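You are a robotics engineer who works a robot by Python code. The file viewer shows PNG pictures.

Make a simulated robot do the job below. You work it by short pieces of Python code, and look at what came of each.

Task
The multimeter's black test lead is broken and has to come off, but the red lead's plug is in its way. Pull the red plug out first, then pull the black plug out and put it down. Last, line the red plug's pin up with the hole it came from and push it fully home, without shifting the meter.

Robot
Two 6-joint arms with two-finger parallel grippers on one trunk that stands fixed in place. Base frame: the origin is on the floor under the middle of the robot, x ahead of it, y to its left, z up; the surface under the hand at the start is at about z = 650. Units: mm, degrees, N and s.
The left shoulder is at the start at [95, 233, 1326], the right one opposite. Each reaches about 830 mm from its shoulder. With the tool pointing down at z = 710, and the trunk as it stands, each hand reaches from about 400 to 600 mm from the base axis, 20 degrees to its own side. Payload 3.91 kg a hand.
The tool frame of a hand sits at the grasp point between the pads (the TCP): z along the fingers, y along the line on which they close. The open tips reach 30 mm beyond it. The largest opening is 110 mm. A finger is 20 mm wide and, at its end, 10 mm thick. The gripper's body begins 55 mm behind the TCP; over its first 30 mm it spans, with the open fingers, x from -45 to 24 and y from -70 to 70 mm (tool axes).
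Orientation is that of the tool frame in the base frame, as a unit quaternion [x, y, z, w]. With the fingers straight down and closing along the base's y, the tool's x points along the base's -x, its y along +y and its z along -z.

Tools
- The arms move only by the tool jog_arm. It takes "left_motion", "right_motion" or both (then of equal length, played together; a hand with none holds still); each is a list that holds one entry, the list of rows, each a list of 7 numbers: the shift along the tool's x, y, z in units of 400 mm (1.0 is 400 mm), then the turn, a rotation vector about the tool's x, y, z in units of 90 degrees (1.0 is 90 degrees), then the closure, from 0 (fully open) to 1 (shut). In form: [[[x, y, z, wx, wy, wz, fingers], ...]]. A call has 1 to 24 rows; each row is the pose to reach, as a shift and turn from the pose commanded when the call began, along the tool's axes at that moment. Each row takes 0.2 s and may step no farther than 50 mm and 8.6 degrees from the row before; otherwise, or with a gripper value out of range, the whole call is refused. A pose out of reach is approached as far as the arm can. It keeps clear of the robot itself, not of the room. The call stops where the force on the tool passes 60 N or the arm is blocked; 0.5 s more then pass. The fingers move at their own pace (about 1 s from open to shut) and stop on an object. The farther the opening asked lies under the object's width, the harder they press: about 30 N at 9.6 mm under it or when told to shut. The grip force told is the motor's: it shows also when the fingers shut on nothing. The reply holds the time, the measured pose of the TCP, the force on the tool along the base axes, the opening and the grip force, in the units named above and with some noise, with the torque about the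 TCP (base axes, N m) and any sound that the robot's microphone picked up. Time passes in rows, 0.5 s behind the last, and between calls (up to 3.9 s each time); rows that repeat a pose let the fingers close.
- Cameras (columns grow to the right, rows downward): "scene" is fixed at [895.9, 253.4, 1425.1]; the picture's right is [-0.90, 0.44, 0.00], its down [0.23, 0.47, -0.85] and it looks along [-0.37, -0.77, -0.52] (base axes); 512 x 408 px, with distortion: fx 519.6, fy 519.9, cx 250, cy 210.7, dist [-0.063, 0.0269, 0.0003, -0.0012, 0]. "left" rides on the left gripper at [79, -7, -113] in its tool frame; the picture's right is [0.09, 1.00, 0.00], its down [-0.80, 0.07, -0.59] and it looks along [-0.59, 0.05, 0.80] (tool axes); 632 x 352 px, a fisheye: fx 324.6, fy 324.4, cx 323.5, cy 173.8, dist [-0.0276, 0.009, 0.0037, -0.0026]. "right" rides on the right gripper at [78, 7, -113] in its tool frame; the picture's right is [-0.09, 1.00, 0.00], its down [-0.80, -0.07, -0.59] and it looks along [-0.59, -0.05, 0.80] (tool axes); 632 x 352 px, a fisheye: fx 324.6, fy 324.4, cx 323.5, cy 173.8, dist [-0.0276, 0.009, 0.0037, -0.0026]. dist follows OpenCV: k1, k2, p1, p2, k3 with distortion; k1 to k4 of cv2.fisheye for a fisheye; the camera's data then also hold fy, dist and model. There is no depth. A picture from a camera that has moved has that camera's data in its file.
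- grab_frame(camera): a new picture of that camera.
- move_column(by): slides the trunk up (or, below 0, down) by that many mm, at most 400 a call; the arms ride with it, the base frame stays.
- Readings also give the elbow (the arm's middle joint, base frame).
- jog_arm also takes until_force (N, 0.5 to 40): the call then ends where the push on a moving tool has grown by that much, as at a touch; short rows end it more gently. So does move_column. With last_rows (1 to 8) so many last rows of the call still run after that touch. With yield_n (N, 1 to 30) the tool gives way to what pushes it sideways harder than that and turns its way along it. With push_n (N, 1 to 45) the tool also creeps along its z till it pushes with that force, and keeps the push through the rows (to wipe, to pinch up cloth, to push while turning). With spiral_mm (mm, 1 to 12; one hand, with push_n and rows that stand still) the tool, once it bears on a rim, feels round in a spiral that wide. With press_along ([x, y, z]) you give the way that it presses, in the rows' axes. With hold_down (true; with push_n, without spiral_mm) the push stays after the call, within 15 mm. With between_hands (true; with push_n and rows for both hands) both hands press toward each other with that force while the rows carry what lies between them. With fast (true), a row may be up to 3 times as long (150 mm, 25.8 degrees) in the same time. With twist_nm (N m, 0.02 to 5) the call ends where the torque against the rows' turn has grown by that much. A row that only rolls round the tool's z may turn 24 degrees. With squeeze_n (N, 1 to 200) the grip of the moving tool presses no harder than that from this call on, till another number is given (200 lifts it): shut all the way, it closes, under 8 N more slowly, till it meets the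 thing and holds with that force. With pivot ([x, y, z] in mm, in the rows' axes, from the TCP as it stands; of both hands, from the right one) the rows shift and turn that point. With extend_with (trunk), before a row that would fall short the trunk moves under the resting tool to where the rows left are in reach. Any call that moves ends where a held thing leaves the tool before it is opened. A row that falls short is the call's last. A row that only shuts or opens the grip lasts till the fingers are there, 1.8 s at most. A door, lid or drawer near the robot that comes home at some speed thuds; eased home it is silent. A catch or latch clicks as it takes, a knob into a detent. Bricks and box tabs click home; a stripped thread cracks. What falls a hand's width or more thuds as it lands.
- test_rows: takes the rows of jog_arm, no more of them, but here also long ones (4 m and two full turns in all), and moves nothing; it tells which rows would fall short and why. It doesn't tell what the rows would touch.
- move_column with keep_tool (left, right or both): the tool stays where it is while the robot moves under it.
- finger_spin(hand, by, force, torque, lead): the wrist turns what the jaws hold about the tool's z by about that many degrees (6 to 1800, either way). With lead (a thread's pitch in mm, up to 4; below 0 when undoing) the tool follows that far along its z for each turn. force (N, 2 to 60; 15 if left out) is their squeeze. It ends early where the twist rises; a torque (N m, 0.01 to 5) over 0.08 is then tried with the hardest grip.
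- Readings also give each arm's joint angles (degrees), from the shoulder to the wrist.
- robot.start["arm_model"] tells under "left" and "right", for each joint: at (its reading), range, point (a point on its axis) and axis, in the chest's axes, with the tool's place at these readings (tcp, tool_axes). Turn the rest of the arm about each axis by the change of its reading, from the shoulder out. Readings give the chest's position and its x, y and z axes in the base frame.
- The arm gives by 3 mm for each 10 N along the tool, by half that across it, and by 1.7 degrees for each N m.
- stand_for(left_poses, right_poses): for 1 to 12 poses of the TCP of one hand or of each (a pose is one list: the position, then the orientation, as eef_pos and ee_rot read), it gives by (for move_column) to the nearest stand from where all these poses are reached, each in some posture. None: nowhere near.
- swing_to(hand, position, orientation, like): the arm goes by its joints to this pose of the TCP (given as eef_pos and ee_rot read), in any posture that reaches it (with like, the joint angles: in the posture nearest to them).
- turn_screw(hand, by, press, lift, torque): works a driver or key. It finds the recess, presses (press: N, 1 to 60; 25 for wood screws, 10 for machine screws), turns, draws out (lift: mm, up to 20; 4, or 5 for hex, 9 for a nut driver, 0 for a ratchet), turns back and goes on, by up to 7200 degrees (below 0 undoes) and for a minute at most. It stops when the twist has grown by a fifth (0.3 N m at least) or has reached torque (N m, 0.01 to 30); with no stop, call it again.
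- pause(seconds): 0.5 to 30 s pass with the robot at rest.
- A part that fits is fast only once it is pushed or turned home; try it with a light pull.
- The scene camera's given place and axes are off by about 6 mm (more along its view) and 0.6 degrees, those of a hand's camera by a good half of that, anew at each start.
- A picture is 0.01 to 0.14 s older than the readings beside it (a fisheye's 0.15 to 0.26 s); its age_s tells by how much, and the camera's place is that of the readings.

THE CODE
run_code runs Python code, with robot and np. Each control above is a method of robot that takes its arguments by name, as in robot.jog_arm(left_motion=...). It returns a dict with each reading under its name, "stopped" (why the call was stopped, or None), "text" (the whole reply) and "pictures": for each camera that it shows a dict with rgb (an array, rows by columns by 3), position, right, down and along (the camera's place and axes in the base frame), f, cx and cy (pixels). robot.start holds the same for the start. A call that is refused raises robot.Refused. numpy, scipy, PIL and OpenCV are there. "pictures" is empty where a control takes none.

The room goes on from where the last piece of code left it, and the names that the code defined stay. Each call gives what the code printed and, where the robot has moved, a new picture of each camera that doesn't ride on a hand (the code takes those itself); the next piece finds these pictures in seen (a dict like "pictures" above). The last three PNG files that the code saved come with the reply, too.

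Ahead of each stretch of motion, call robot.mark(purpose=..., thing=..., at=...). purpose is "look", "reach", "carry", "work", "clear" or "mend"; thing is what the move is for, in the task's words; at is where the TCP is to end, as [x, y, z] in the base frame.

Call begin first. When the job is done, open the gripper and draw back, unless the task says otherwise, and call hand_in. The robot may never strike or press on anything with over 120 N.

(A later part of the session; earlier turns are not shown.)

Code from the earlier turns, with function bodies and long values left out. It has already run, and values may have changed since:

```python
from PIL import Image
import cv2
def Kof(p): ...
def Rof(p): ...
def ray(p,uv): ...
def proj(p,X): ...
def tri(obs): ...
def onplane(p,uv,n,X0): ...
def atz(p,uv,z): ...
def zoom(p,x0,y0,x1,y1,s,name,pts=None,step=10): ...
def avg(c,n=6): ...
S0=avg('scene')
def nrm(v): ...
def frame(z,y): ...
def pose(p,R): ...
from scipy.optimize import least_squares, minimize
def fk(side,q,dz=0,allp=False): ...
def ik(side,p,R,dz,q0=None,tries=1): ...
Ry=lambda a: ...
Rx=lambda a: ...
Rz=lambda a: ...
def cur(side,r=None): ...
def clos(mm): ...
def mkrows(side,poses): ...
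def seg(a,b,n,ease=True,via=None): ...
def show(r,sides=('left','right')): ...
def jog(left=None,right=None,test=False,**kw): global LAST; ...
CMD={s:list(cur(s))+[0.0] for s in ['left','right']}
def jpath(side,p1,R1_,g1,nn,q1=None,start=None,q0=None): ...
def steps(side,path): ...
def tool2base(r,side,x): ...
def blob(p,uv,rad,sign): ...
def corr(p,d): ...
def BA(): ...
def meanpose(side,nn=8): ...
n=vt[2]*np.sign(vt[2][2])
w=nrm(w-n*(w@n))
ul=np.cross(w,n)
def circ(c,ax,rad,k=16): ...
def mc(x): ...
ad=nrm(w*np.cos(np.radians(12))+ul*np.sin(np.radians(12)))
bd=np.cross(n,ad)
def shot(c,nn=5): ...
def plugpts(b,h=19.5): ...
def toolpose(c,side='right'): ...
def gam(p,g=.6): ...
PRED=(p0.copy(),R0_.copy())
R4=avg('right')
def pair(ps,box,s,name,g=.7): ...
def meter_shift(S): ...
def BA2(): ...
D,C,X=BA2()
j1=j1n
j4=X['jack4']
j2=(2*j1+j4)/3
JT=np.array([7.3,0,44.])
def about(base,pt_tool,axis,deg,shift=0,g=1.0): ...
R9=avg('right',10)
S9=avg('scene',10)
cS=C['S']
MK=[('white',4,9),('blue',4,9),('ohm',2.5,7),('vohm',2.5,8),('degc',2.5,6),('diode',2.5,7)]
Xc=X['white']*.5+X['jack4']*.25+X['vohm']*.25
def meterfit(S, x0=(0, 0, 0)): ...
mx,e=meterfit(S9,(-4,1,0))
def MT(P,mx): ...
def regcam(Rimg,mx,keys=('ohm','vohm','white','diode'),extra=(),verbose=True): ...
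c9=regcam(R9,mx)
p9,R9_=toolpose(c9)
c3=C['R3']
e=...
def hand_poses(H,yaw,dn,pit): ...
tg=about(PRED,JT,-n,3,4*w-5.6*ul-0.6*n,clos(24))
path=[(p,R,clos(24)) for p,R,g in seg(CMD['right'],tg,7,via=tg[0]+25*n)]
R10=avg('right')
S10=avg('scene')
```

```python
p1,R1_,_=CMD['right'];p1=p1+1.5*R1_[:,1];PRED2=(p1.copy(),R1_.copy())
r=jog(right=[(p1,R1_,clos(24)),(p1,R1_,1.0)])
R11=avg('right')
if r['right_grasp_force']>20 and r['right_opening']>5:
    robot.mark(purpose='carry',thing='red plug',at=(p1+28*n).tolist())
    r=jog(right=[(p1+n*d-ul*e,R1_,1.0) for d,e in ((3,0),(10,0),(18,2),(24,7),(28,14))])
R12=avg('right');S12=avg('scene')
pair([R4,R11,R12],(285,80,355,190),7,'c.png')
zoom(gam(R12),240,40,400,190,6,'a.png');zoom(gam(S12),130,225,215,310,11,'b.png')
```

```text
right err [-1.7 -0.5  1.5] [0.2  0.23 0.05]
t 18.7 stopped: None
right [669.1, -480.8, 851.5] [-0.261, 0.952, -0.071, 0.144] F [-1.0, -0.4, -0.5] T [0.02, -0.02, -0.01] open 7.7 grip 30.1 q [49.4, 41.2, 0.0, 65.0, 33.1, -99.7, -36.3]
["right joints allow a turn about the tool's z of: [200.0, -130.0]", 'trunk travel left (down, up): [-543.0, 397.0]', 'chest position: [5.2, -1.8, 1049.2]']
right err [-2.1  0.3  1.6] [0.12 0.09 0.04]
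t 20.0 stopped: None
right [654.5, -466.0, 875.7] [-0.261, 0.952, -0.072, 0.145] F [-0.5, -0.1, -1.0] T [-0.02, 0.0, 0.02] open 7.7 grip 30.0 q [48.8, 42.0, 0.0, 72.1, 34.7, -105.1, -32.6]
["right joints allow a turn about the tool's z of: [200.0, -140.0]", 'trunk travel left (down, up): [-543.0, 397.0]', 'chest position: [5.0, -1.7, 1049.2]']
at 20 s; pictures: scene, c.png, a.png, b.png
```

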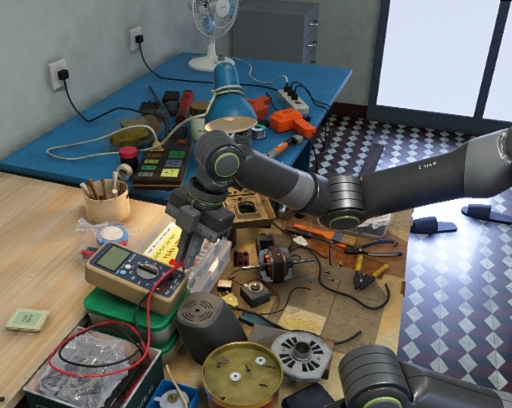

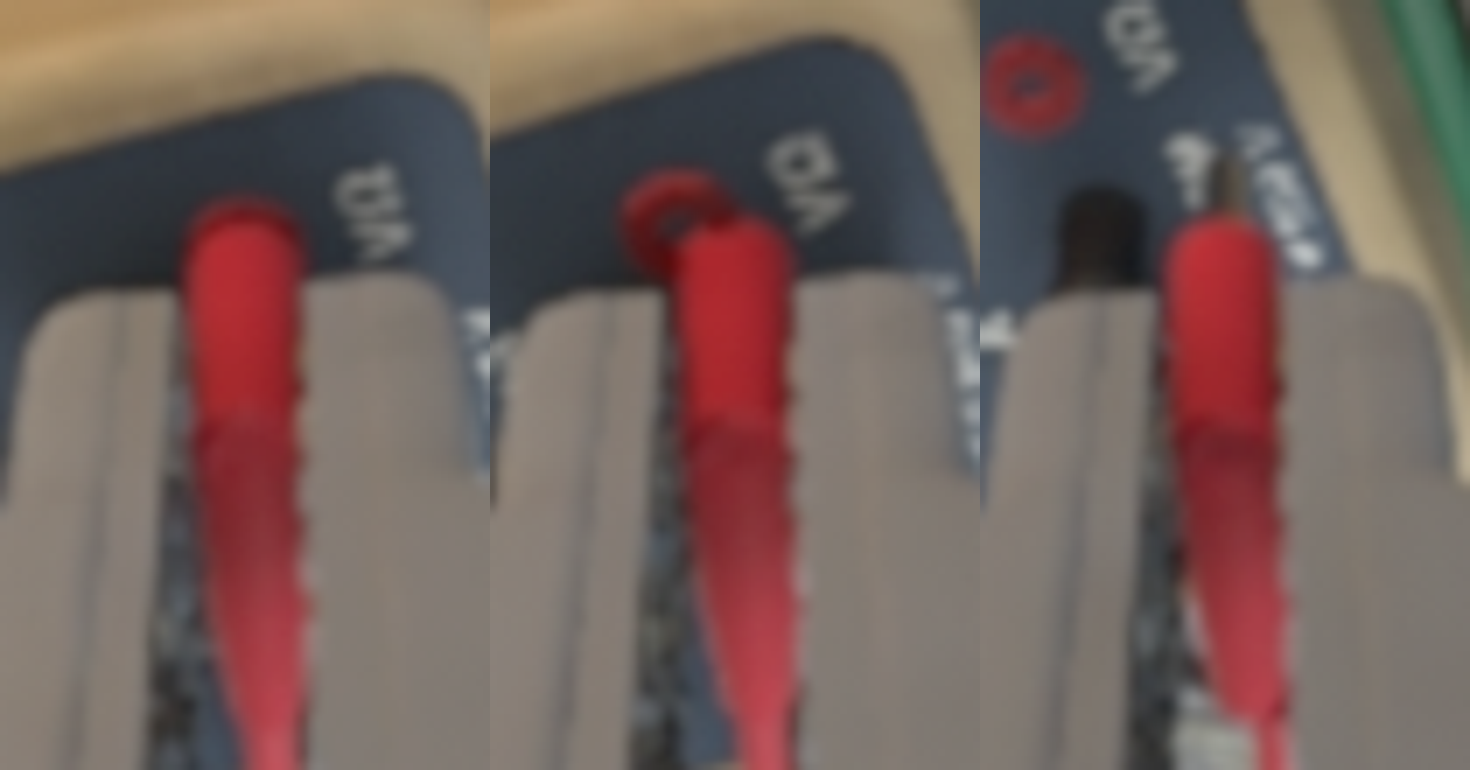

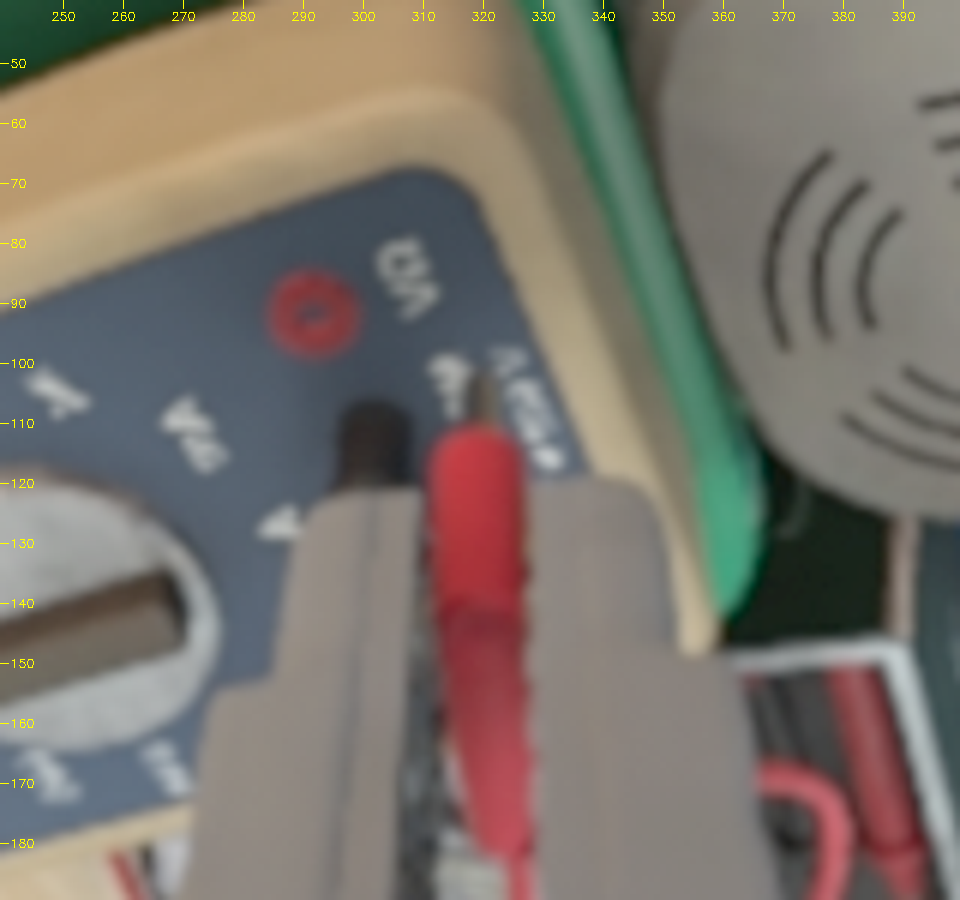

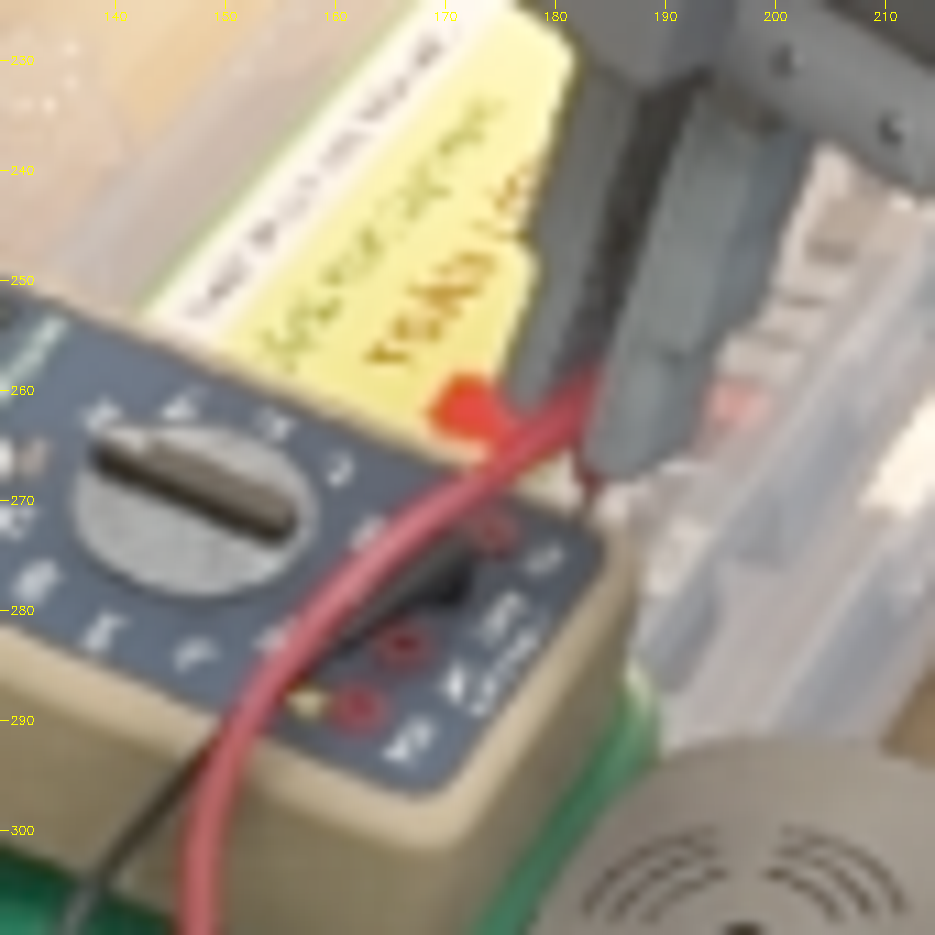

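```python
c12=regcam(R12,mx);print(proj(c12,MT(j1,mx)),proj(c12,MT(j2,mx)))
p12,R12_=toolpose(c12)
x,e=tri([(c12,(320,101.5)),(cS,(182.3,273.5))]);print('pin tip in tool',R12_.T@(x-p12),e)
(pr,RR),(pl,RL),Pm=hand_poses([658,-254,815],15,15,10)
a=jpath('left',pl-40*RL[:,2],RL,clos(26),17,q1=[58,-18,0,40,70,-53,-77]);b=jpath('right',pr,RR,1.0,17)
steps('left',a);steps('right',b)
print([(p+R@[100,-7,-113]).round().tolist() for p,R,g in a[::2]])
print(jog(left=a,right=b,test=True))
```

```text
reg [-2.59 -0.5   1.63 -0.03  0.08  0.07] [ 0.1 -0.   0.1  0.1  0.   0.  -0.2 -0.1 -0.3 -0.1]
[[292.17281646  90.69173532]] [[302.0520337 111.4225772]]
pin tip in tool [ 8.75078387  0.45129001 56.53535638] [array([ 1.1, -0.6]), array([-0.3, -0.2])]
ik 0.0 [  57.  -17.    0.   60.   -4. -115.   24.] 0.0 [ 49. -18.   0.  55.  56. -59. -75.]
ik 0.0 [  50.   41.    0.   69.   34. -104.  -34.] 0.0 [  49.   26.    0.   80.   45. -108.    4.]
[606. -26. 782.] [ 0.01 -0.03 -1.  ] 7.6 4.2
[608. -35. 778.] [ 0.02 -0.09 -1.  ] 10.4 5.7
[610. -47. 775.] [ 0.03 -0.15 -0.99] 12.7 6.9
[612. -61. 773.] [ 0.04 -0.22 -0.97] 14.5 7.9
[614. -77. 771.] [ 0.05 -0.31 -0.95] 15.8 8.6
[615. -94. 771.] [ 0.06 -0.39 -0.92] 16.6 9.0
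[ 617. -110.  772.] [ 0.07 -0.48 -0.87] 16.9 9.2
[ 618. -127.  776.] [ 0.08 -0.57 -0.82] 16.8 9.2
[ 620. -142.  781.] [ 0.1  -0.65 -0.75] 16.1 9.0
[ 622. -156.  787.] [ 0.11 -0.72 -0.68] 15.2 8.6
[ 624. -167.  794.] [ 0.13 -0.78 -0.61] 13.9 8.0
[ 627. -177.  802.] [ 0.15 -0.83 -0.53] 12.5 7.3
[ 630. -184.  810.] [ 0.17 -0.87 -0.46] 10.9 6.6
[ 634. -189.  817.] [ 0.19 -0.9  -0.39] 9.3 5.7
[ 637. -192.  823.] [ 0.22 -0.92 -0.34] 7.7 4.8
[ 640. -194.  828.] [ 0.24 -0.93 -0.29] 6.0 3.8
[ 642. -195.  831.] [ 0.25 -0.93 -0.26] 4.3 2.7
[ 657. -460.  873.] [ 0.32 -0.05 -0.95] 6.2 0.9
[ 659. -452.  872.] [ 0.32 -0.04 -0.95] 8.4 1.3
[ 660. -442.  870.] [ 0.32 -0.02 -0.95] 10.4 1.6
[ 661. -430.  868.] [ 0.32  0.01 -0.95] 12.0 1.8
[ 662. -417.  866.] [ 0.32  0.03 -0.95] 13.3 2.1
[ 663. -403.  864.] [ 0.32  0.06 -0.95] 14.3 2.2
[ 663. -388.  862.] [ 0.32  0.09 -0.94] 15.0 2.3
[ 663. -373.  861.] [ 0.31  0.12 -0.94] 15.3 2.4
[ 663. -357.  860.] [ 0.31  0.15 -0.94] 15.4 2.4
[ 662. -342.  859.] [ 0.3   0.18 -0.94] 15.1 2.4
[ 661. -328.  858.] [ 0.3   0.21 -0.93] 14.6 2.3
[ 660. -314.  857.] [ 0.29  0.23 -0.93] 13.8 2.2
[ 658. -301.  857.] [ 0.29  0.26 -0.92] 12.7 2.0
[ 657. -290.  857.] [ 0.28  0.28 -0.92] 11.4 1.8
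[ 655. -280.  857.] [ 0.28  0.3  -0.91] 9.7 1.6
[ 654. -273.  857.] [ 0.27  0.31 -0.91] 7.9 1.3
[ 653. -267.  857.] [ 0.27  0.32 -0.91] 5.7 0.9
[[505.0, -22.0, 894.0], [508.0, -13.0, 881.0], [517.0, -4.0, 861.0], [532.0, -3.0, 835.0], [551.0, -11.0, 808.0], [572.0, -26.0, 787.0], [591.0, -42.0, 773.0], [607.0, -55.0, 767.0], [617.0, -62.0, 764.0]]
every row is in reach
at 20 s; pictures: scene
```

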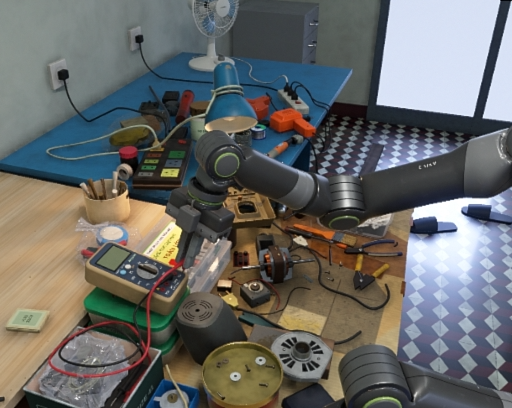

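```python
a=jpath('left',pl-40*RL[:,2],RL,clos(26),20,q1=[58,-18,0,40,70,-53,-77]);b=jpath('right',pr,RR,1.0,20)
b=[(p+[0,0,8*np.sin(np.pi*(i+1)/20)],R,1.0) for i,(p,R,g) in enumerate(b)]
t=jog(left=a,right=b,test=True);print(t)
if t.startswith('every'):
    robot.mark(purpose='carry',thing='red plug',at=pr.tolist())
    r=jog(left=a,right=b)
R13=avg('right');S13=avg('scene');L13=avg('left')
Image.fromarray(gam(R13)).resize((1264,704),Image.BICUBIC).save('a.png')
Image.fromarray(gam(L13)).resize((1264,704),Image.BICUBIC).save('b.png')
zoom(gam(S13,.8),0,200,340,408,4,'c.png',step=20)
```

```text
ik 0.0 [  57.  -17.    0.   60.   -4. -115.   24.] 0.0 [ 49. -18.   0.  55.  56. -59. -75.]
ik 0.0 [  50.   41.    0.   69.   34. -104.  -34.] 0.0 [  49.   26.    0.   80.   45. -108.    4.]
every row is in reach
left err [-0.8  0.7  1.7] [0.08 0.06 0.18]
right err [-1.7 -0.3  2.4] [ 0.13  0.13 -0.07]
t 25.1 stopped: None
left [641.5, -194.5, 833.0] [0.535, 0.586, -0.326, 0.513] F [0.6, 0.3, -0.4] T [0.02, 0.02, 0.0] open 25.6 grip 0.1 q [48.2, -18.6, 0.0, 57.5, 54.4, -59.7, -73.4]
right [651.3, -267.4, 859.7] [-0.104, 0.971, 0.151, 0.153] F [-0.3, 0.1, -0.1] T [0.0, -0.01, -0.01] open 7.7 grip 29.8 q [48.2, 26.3, 0.0, 81.9, 45.9, -109.1, 5.8]
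["left joints allow a turn about the tool's z of: [90.0, -240.0]", "right joints allow a turn about the tool's z of: [160.0, -170.0]", 'trunk travel left (down, up): [-543.0, 397.0]', 'chest position: [5.4, -2.0, 1048.2]']
at 25 s; pictures: scene, a.png, b.png, c.png
```

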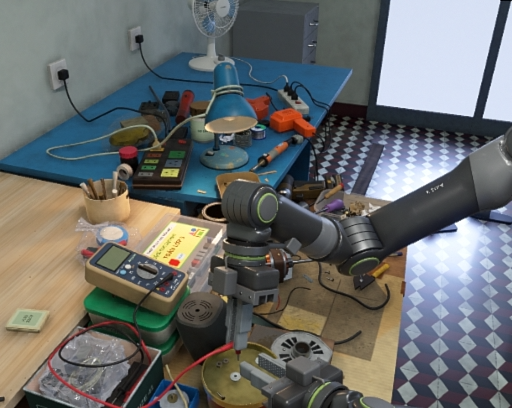

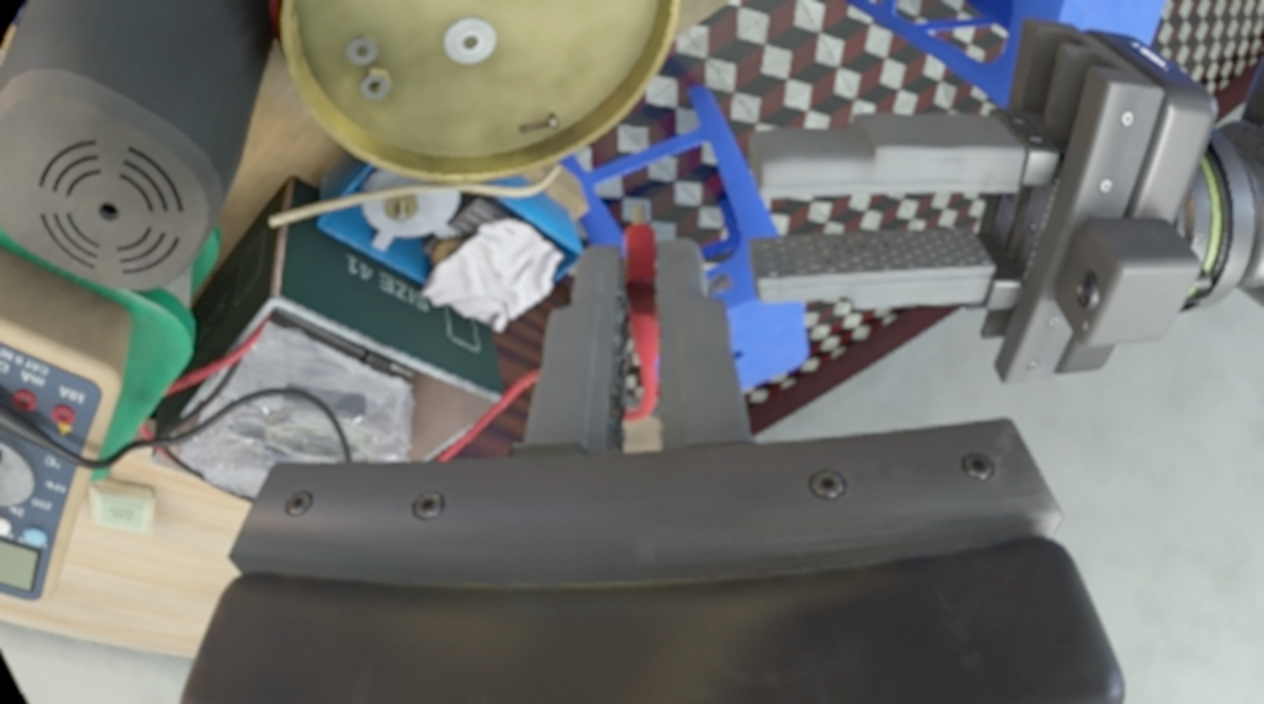

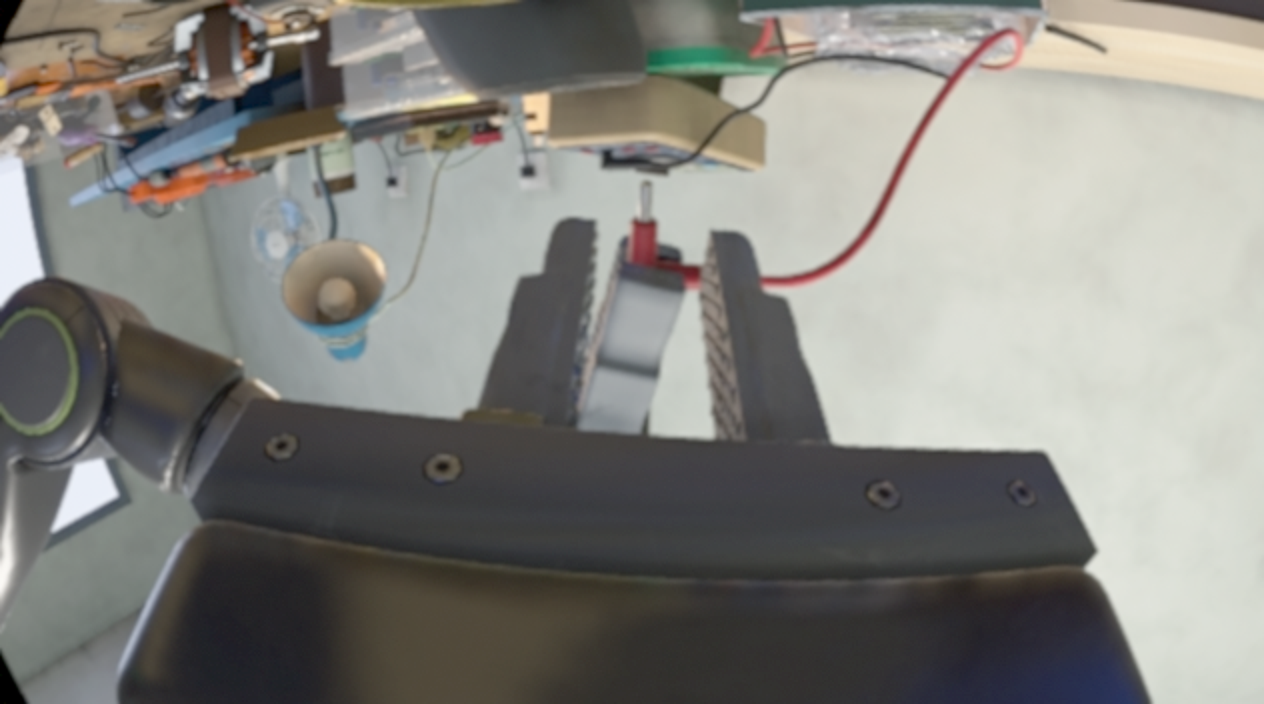

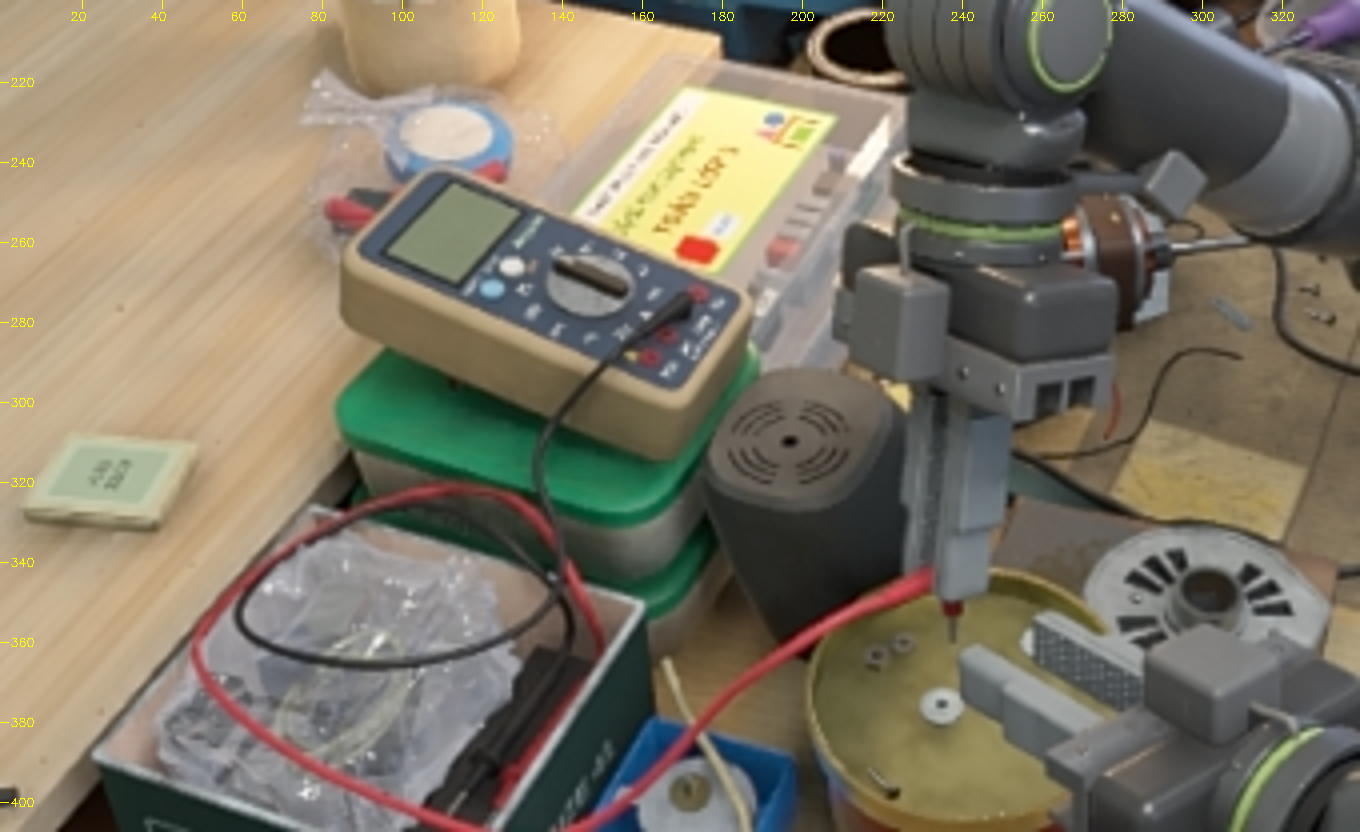

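```python
cL=corr(L13,D['left']);cR=corr(R13,D['right'])
pL,RL_=toolpose(cL,'left');pR,RR_=toolpose(cR)
rt=[pR+RR_@[x,y,30] for x in (-9.6,9.6) for y in (-3.9,3.9,11)]
lt=[pL+RL_@[x,y,30] for x in (-9.6,9.6) for y in (-12.8,12.8)]
zoom(gam(L13),270,70,390,170,9,'a.png',pts=proj(cL,rt+lt))
zoom(gam(R13),290,50,430,170,8,'b.png',pts=proj(cR,rt+lt))
zoom(gam(S13),210,325,280,385,14,'c.png',pts=proj(cS,rt+lt))
```

```text
at 25 s; pictures: a.png, b.png, c.png
```

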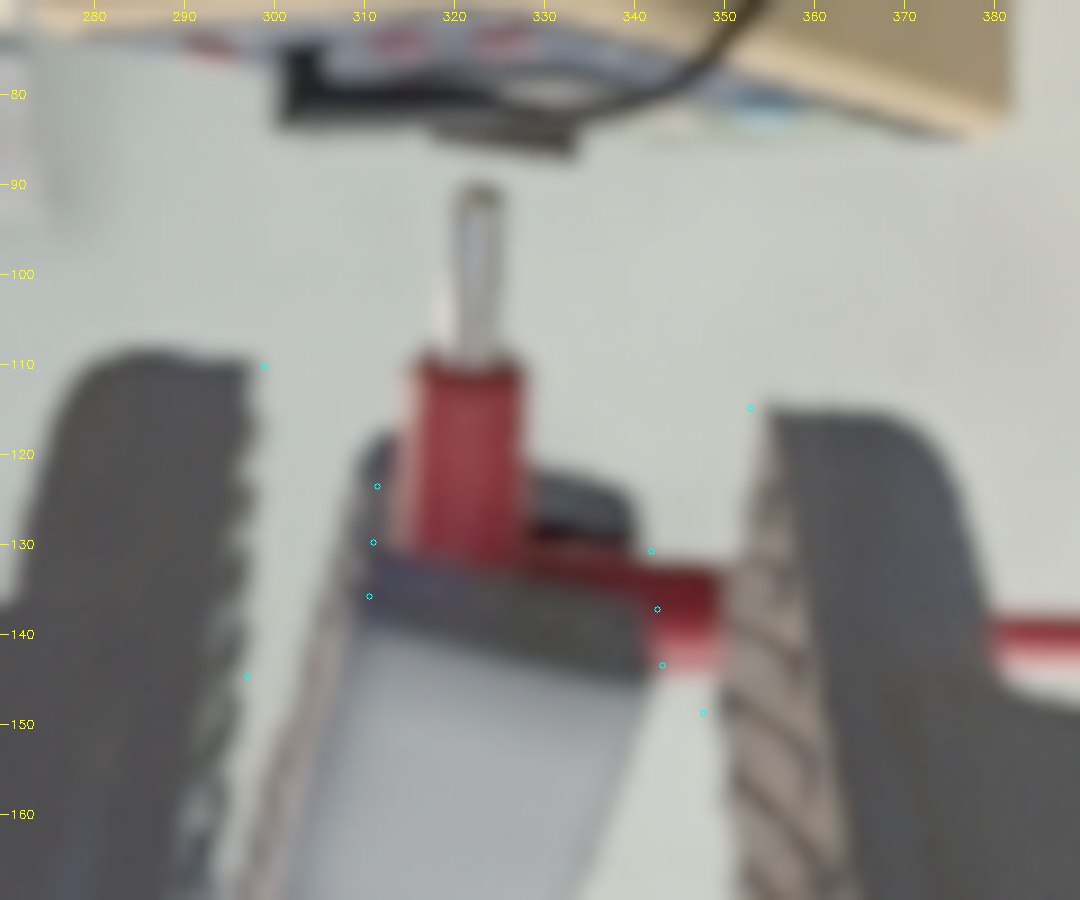

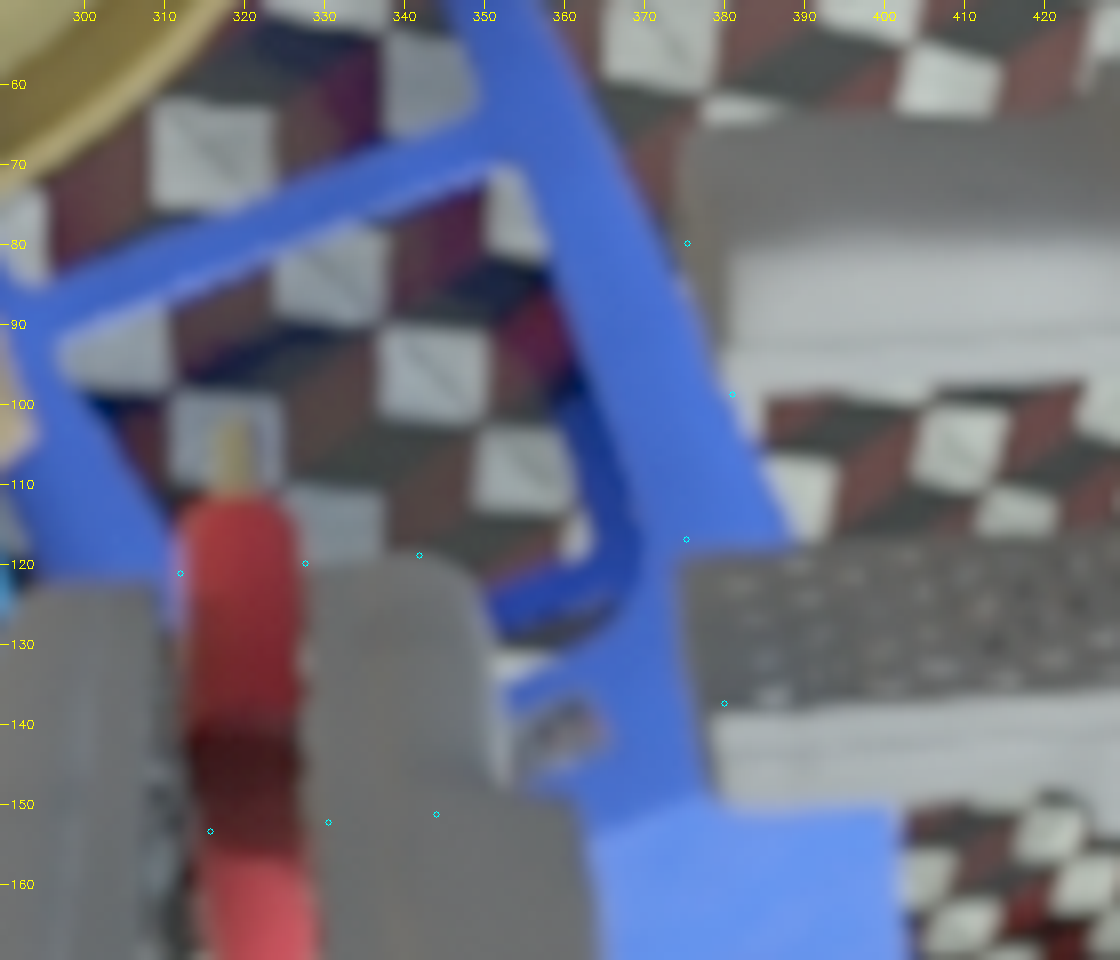

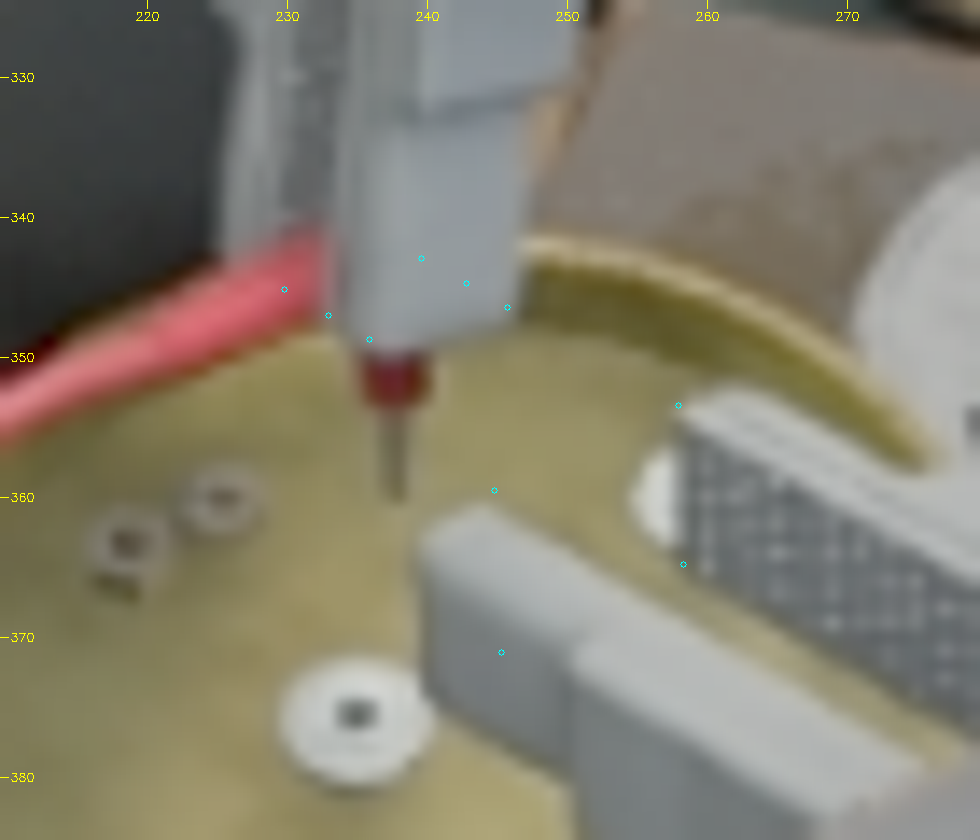

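```python
f=lambda uv:onplane(cL,uv,RR_[:,1],pR)
tipP=f((322.8,90.3));botP=f((321.6,110.3));upP=f((320.5,128));a1=f((346,138.5));a2=f((381,141.5))
for k,v in dict(tip=tipP,bot=botP,up=upP,a1=a1,a2=a2,rc=pR+RR_@[10,0,30],fc=pR+RR_@[-10,0,30]).items(): print(k,'L',(RL_.T@(v-pL)).round(1),'R',(RR_.T@(v-pR)).round(1))
ax=RL_.T@nrm(tipP-upP);print(np.degrees(np.arctan2(ax[1],ax[0])))
ax=RR_.T@nrm(tipP-upP);print(np.degrees(np.arctan2(ax[0],ax[2])))
print(proj(cR,[tipP,botP]),proj(cS,[tipP,botP]))
# black plug seen from the side
jb=MT(j2,mx)
print(proj(cL,[MT(j1,mx),jb,MT(j4,mx)]))
for uv in [(300.5,83.7),(303,75.5),(310,81.2),(320,81.3),(330,82)]: print(((onplane(cL,uv,bd,jb)-jb)@np.array([ad,n]).T).round(1))
zoom(gam(L13),280,60,360,100,14,'a.png',pts=proj(cL,[MT(j1,mx),jb,MT(j4,mx)]))
zoom(gam(S13),140,260,190,300,20,'c.png',pts=proj(cS,[MT(j1,mx),jb,MT(j4,mx)]+[jb+7*n+ad*t for t in (0,10,20,30)]))
```

```text
tip L [ 8.2 -1.7 61.5] R [ 9.1  0.  54.3]
bot L [-4.4 -1.3 61.5] R [ 6.5  0.  42. ]
up L [-16.1  -0.9  61.5] R [ 4.   0.  30.5]
a1 L [-21.9  15.2  61.6] R [-12.8   0.   27.6]
a2 L [-21.8  37.1  61.8] R [-34.3   0.   31.4]
rc L [-15.6  -6.8  61.5] R [10. -0. 30.]
fc L [-19.   12.9  61.6] R [-10.  -0.  30.]
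-1.9797143101687567
11.884727396082843
[[320.28355606 102.04101232]
 [320.56855253 115.65869405]] [[239.43395873 358.87612401]
 [238.88161646 351.64808782]]
[[293.88513752  73.24337847]
 [304.55487752  72.81577768]
 [327.35608848  72.16205168]]
[-4.8 14.1]
[-1.9  3.5]
[ 8.  10.8]
[21.3 10.8]
[34.3 11.5]
at 25 s; pictures: a.png, c.png
```

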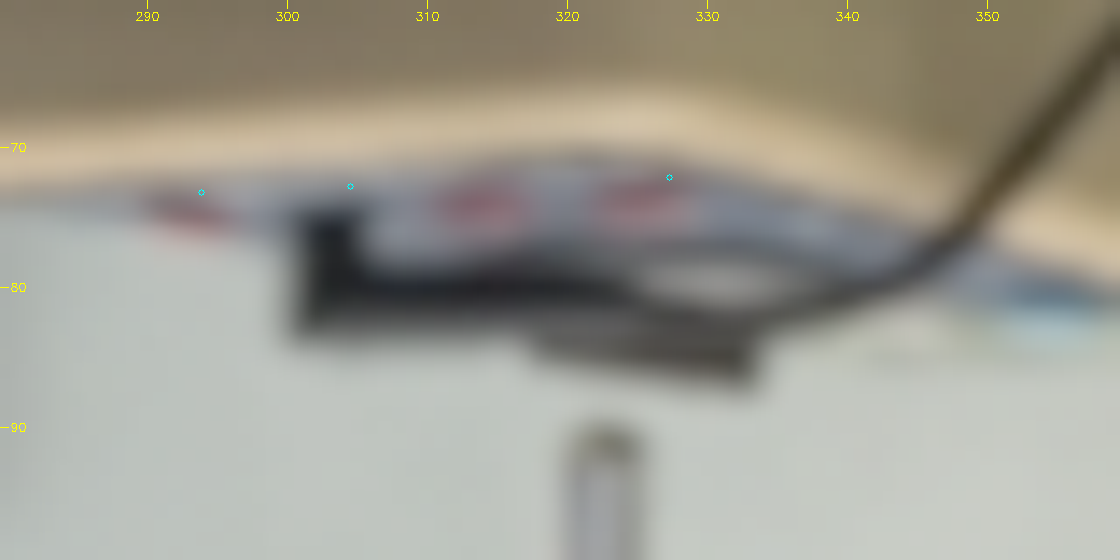

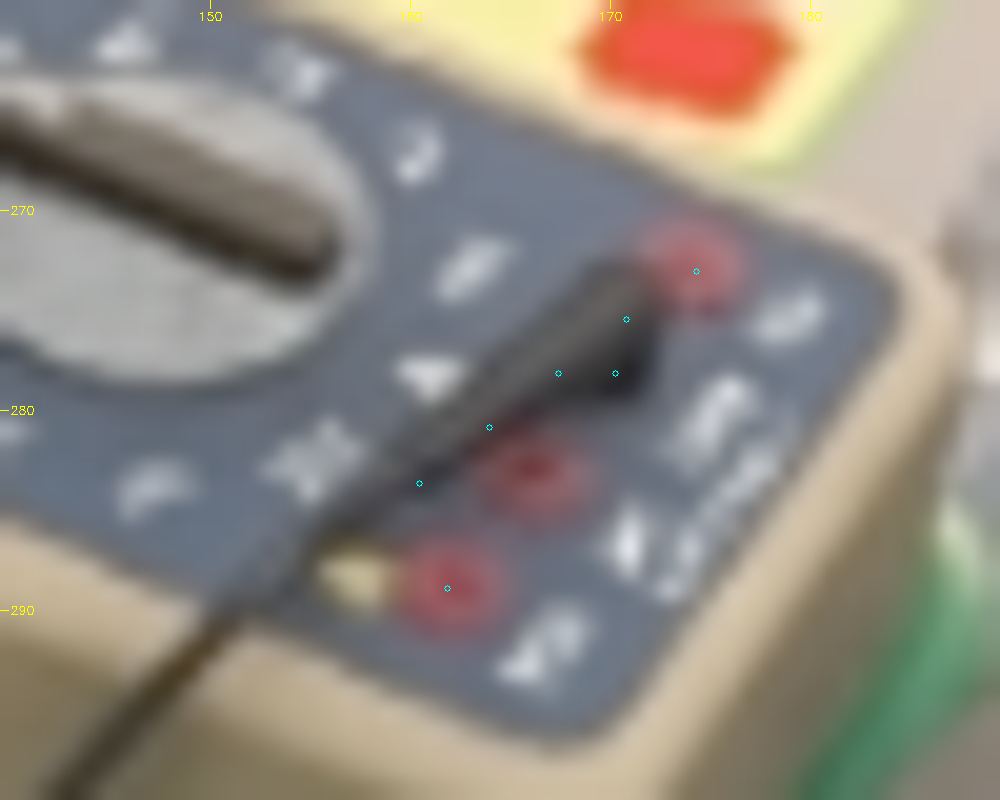

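```python
pc,Rc,g=CMD['left']
tl=(pc+Rc@[-2.7,-1.2,38.5],Rc@Rz(-2),g)
robot.mark(purpose='reach',thing='red plug',at=tl[0].tolist())
path=[(p,R,g) for p,R,_ in seg(CMD['left'],tl,7)]
t=jog(left=path,test=True);print(t)
r=jog(left=path)
R14=avg('right');S14=avg('scene');L14=avg('left')
zoom(gam(L14),270,80,390,180,9,'a.png');zoom(gam(R14),270,50,410,170,8,'b.png');zoom(gam(S14),210,325,280,385,14,'c.png')
```

```text
every row is in reach
left err [-1.1  1.5  0.6] [-0.24  0.05 -0.13]
t 27.0 stopped: None
left [649.3, -230.7, 824.3] [0.525, 0.593, -0.338, 0.508] F [-0.2, 0.9, 0.6] T [-0.04, -0.01, 0.01] open 25.6 grip 0.1 q [53.6, -20.2, 0.0, 45.9, 58.1, -52.9, -76.6]
["left joints allow a turn about the tool's z of: [90.0, -250.0]", 'trunk travel left (down, up): [-543.0, 397.0]', 'chest position: [5.6, -2.1, 1048.2]']
at 27 s; pictures: scene, a.png, b.png, c.png
```

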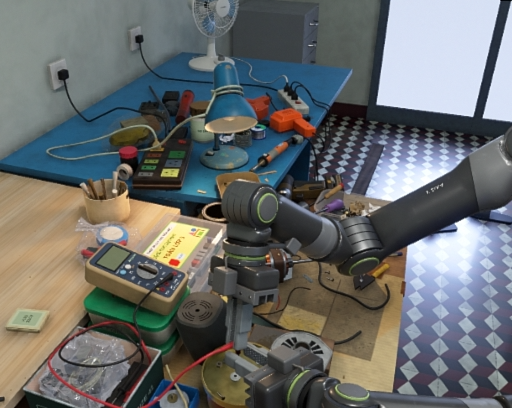

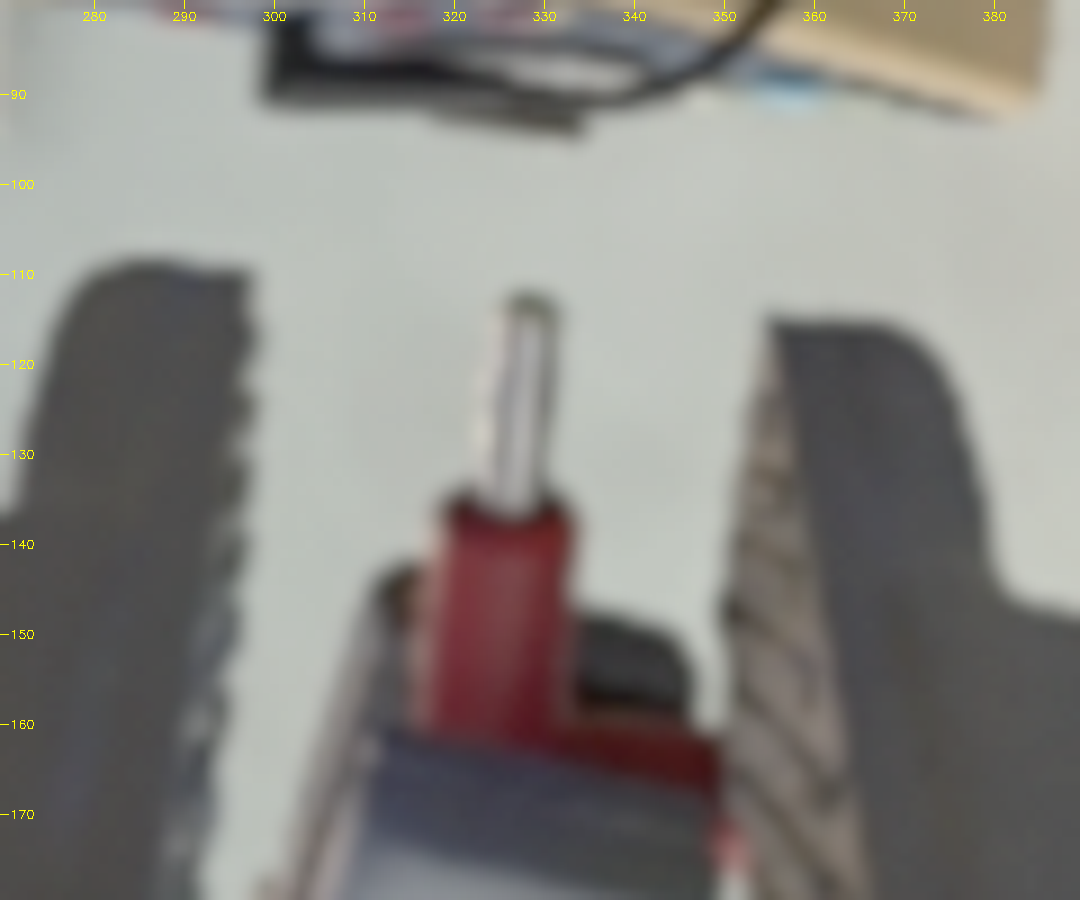

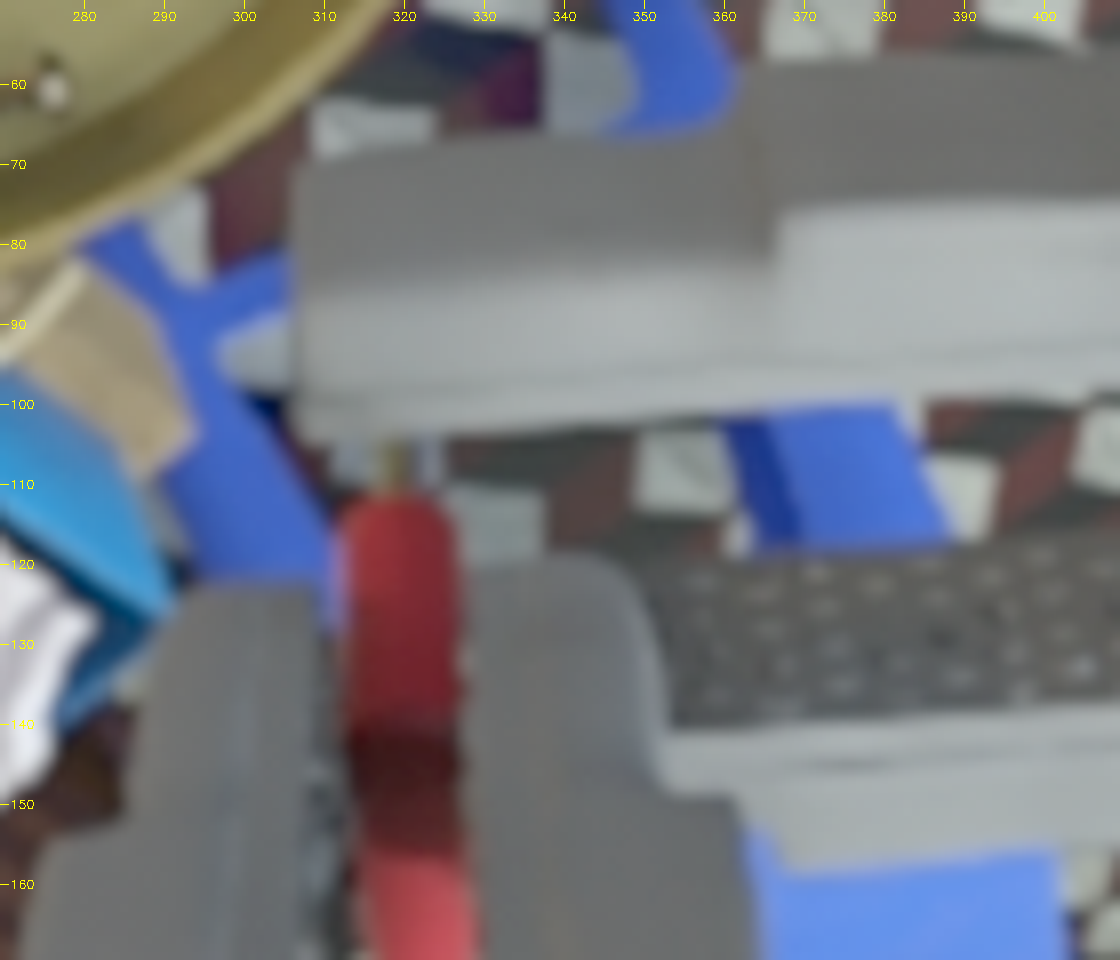

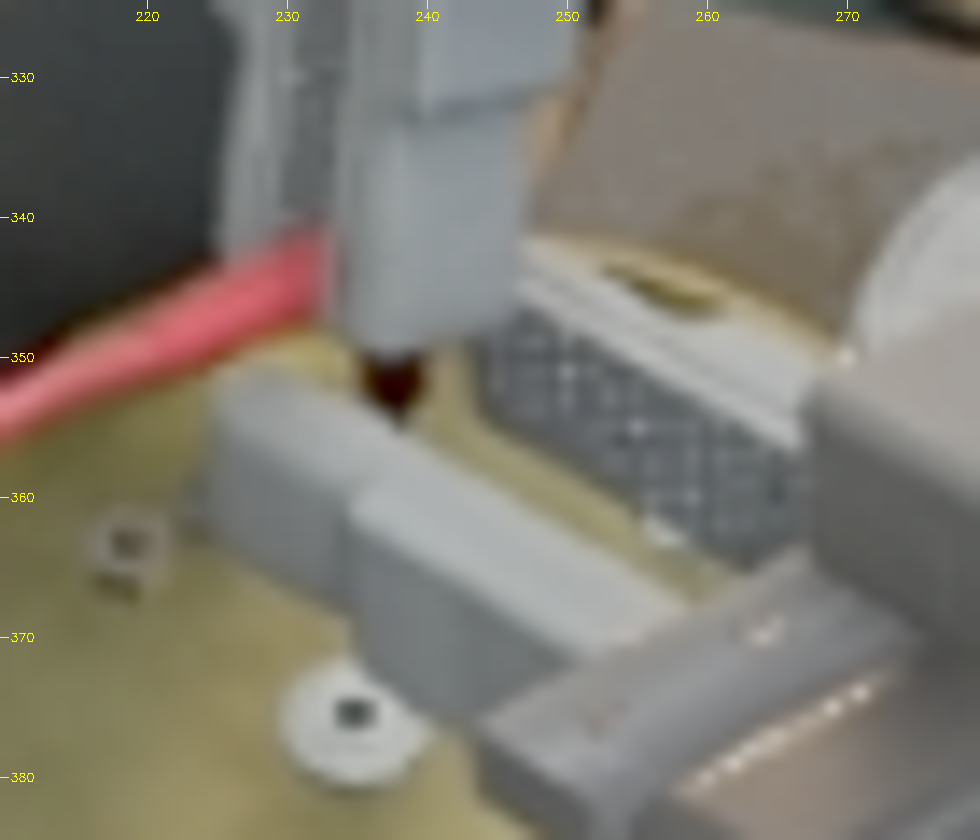

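```python
pc,Rc,g=CMD['left']
r=jog(left=[(pc,Rc,1.0)]);show(r,['right'])
HR=(CMD['right'][0].copy(),CMD['right'][1].copy())
R15=avg('right');L15=avg('left')
if r['left_grasp_force']>20 and 4<r['left_opening']<10:
    robot.mark(purpose='clear',thing='red plug',at=HR[0].tolist())
    r=jog(right=[(HR[0],HR[1],clos(22))])
R16=avg('right');L16=avg('left');S16=avg('scene')
pair([L15,L16],(280,90,380,190),7,'a.png');pair([R15,R16],(275,90,375,200),7,'b.png');zoom(gam(S16),200,320,280,385,12,'c.png')
```

```text
left err [-1.1  2.3 -0.2] [-0.08 -0.04  0.27]
t 27.7 stopped: None
left [649.3, -229.9, 823.5] [0.524, 0.595, -0.335, 0.509] F [1.8, -0.2, 0.1] T [0.01, -0.03, 0.11] open 6.9 grip 29.7 q [53.7, -20.2, 0.0, 45.7, 58.0, -52.7, -76.5]
["left joints allow a turn about the tool's z of: [90.0, -250.0]", 'trunk travel left (down, up): [-543.0, 397.0]', 'chest position: [5.6, -2.1, 1048.2]']
t 27.7 stopped: None
right [651.0, -267.5, 859.5] [-0.103, 0.971, 0.152, 0.151] F [-1.8, 0.4, 0.6] T [0.0, 0.12, -0.03] open 7.7 grip 29.7 q [48.2, 26.3, 0.0, 81.9, 45.9, -109.2, 5.9]
["left joints allow a turn about the tool's z of: [90.0, -250.0]", 'trunk travel left (down, up): [-543.0, 397.0]', 'chest position: [5.6, -2.1, 1048.2]']
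right err [-1.4  0.1  2.1] [ 0.03  0.01 -0.11]
t 28.5 stopped: None
right [651.6, -267.0, 859.4] [-0.104, 0.971, 0.15, 0.154] F [0.3, -0.2, 0.6] T [0.03, -0.03, -0.01] open 22.0 grip 0.1 q [48.1, 26.2, 0.0, 82.1, 45.5, -109.0, 5.8]
["right joints allow a turn about the tool's z of: [160.0, -170.0]", 'trunk travel left (down, up): [-543.0, 397.0]', 'chest position: [5.6, -2.1, 1048.2]']
at 29 s; pictures: scene, a.png, b.png, c.png
```

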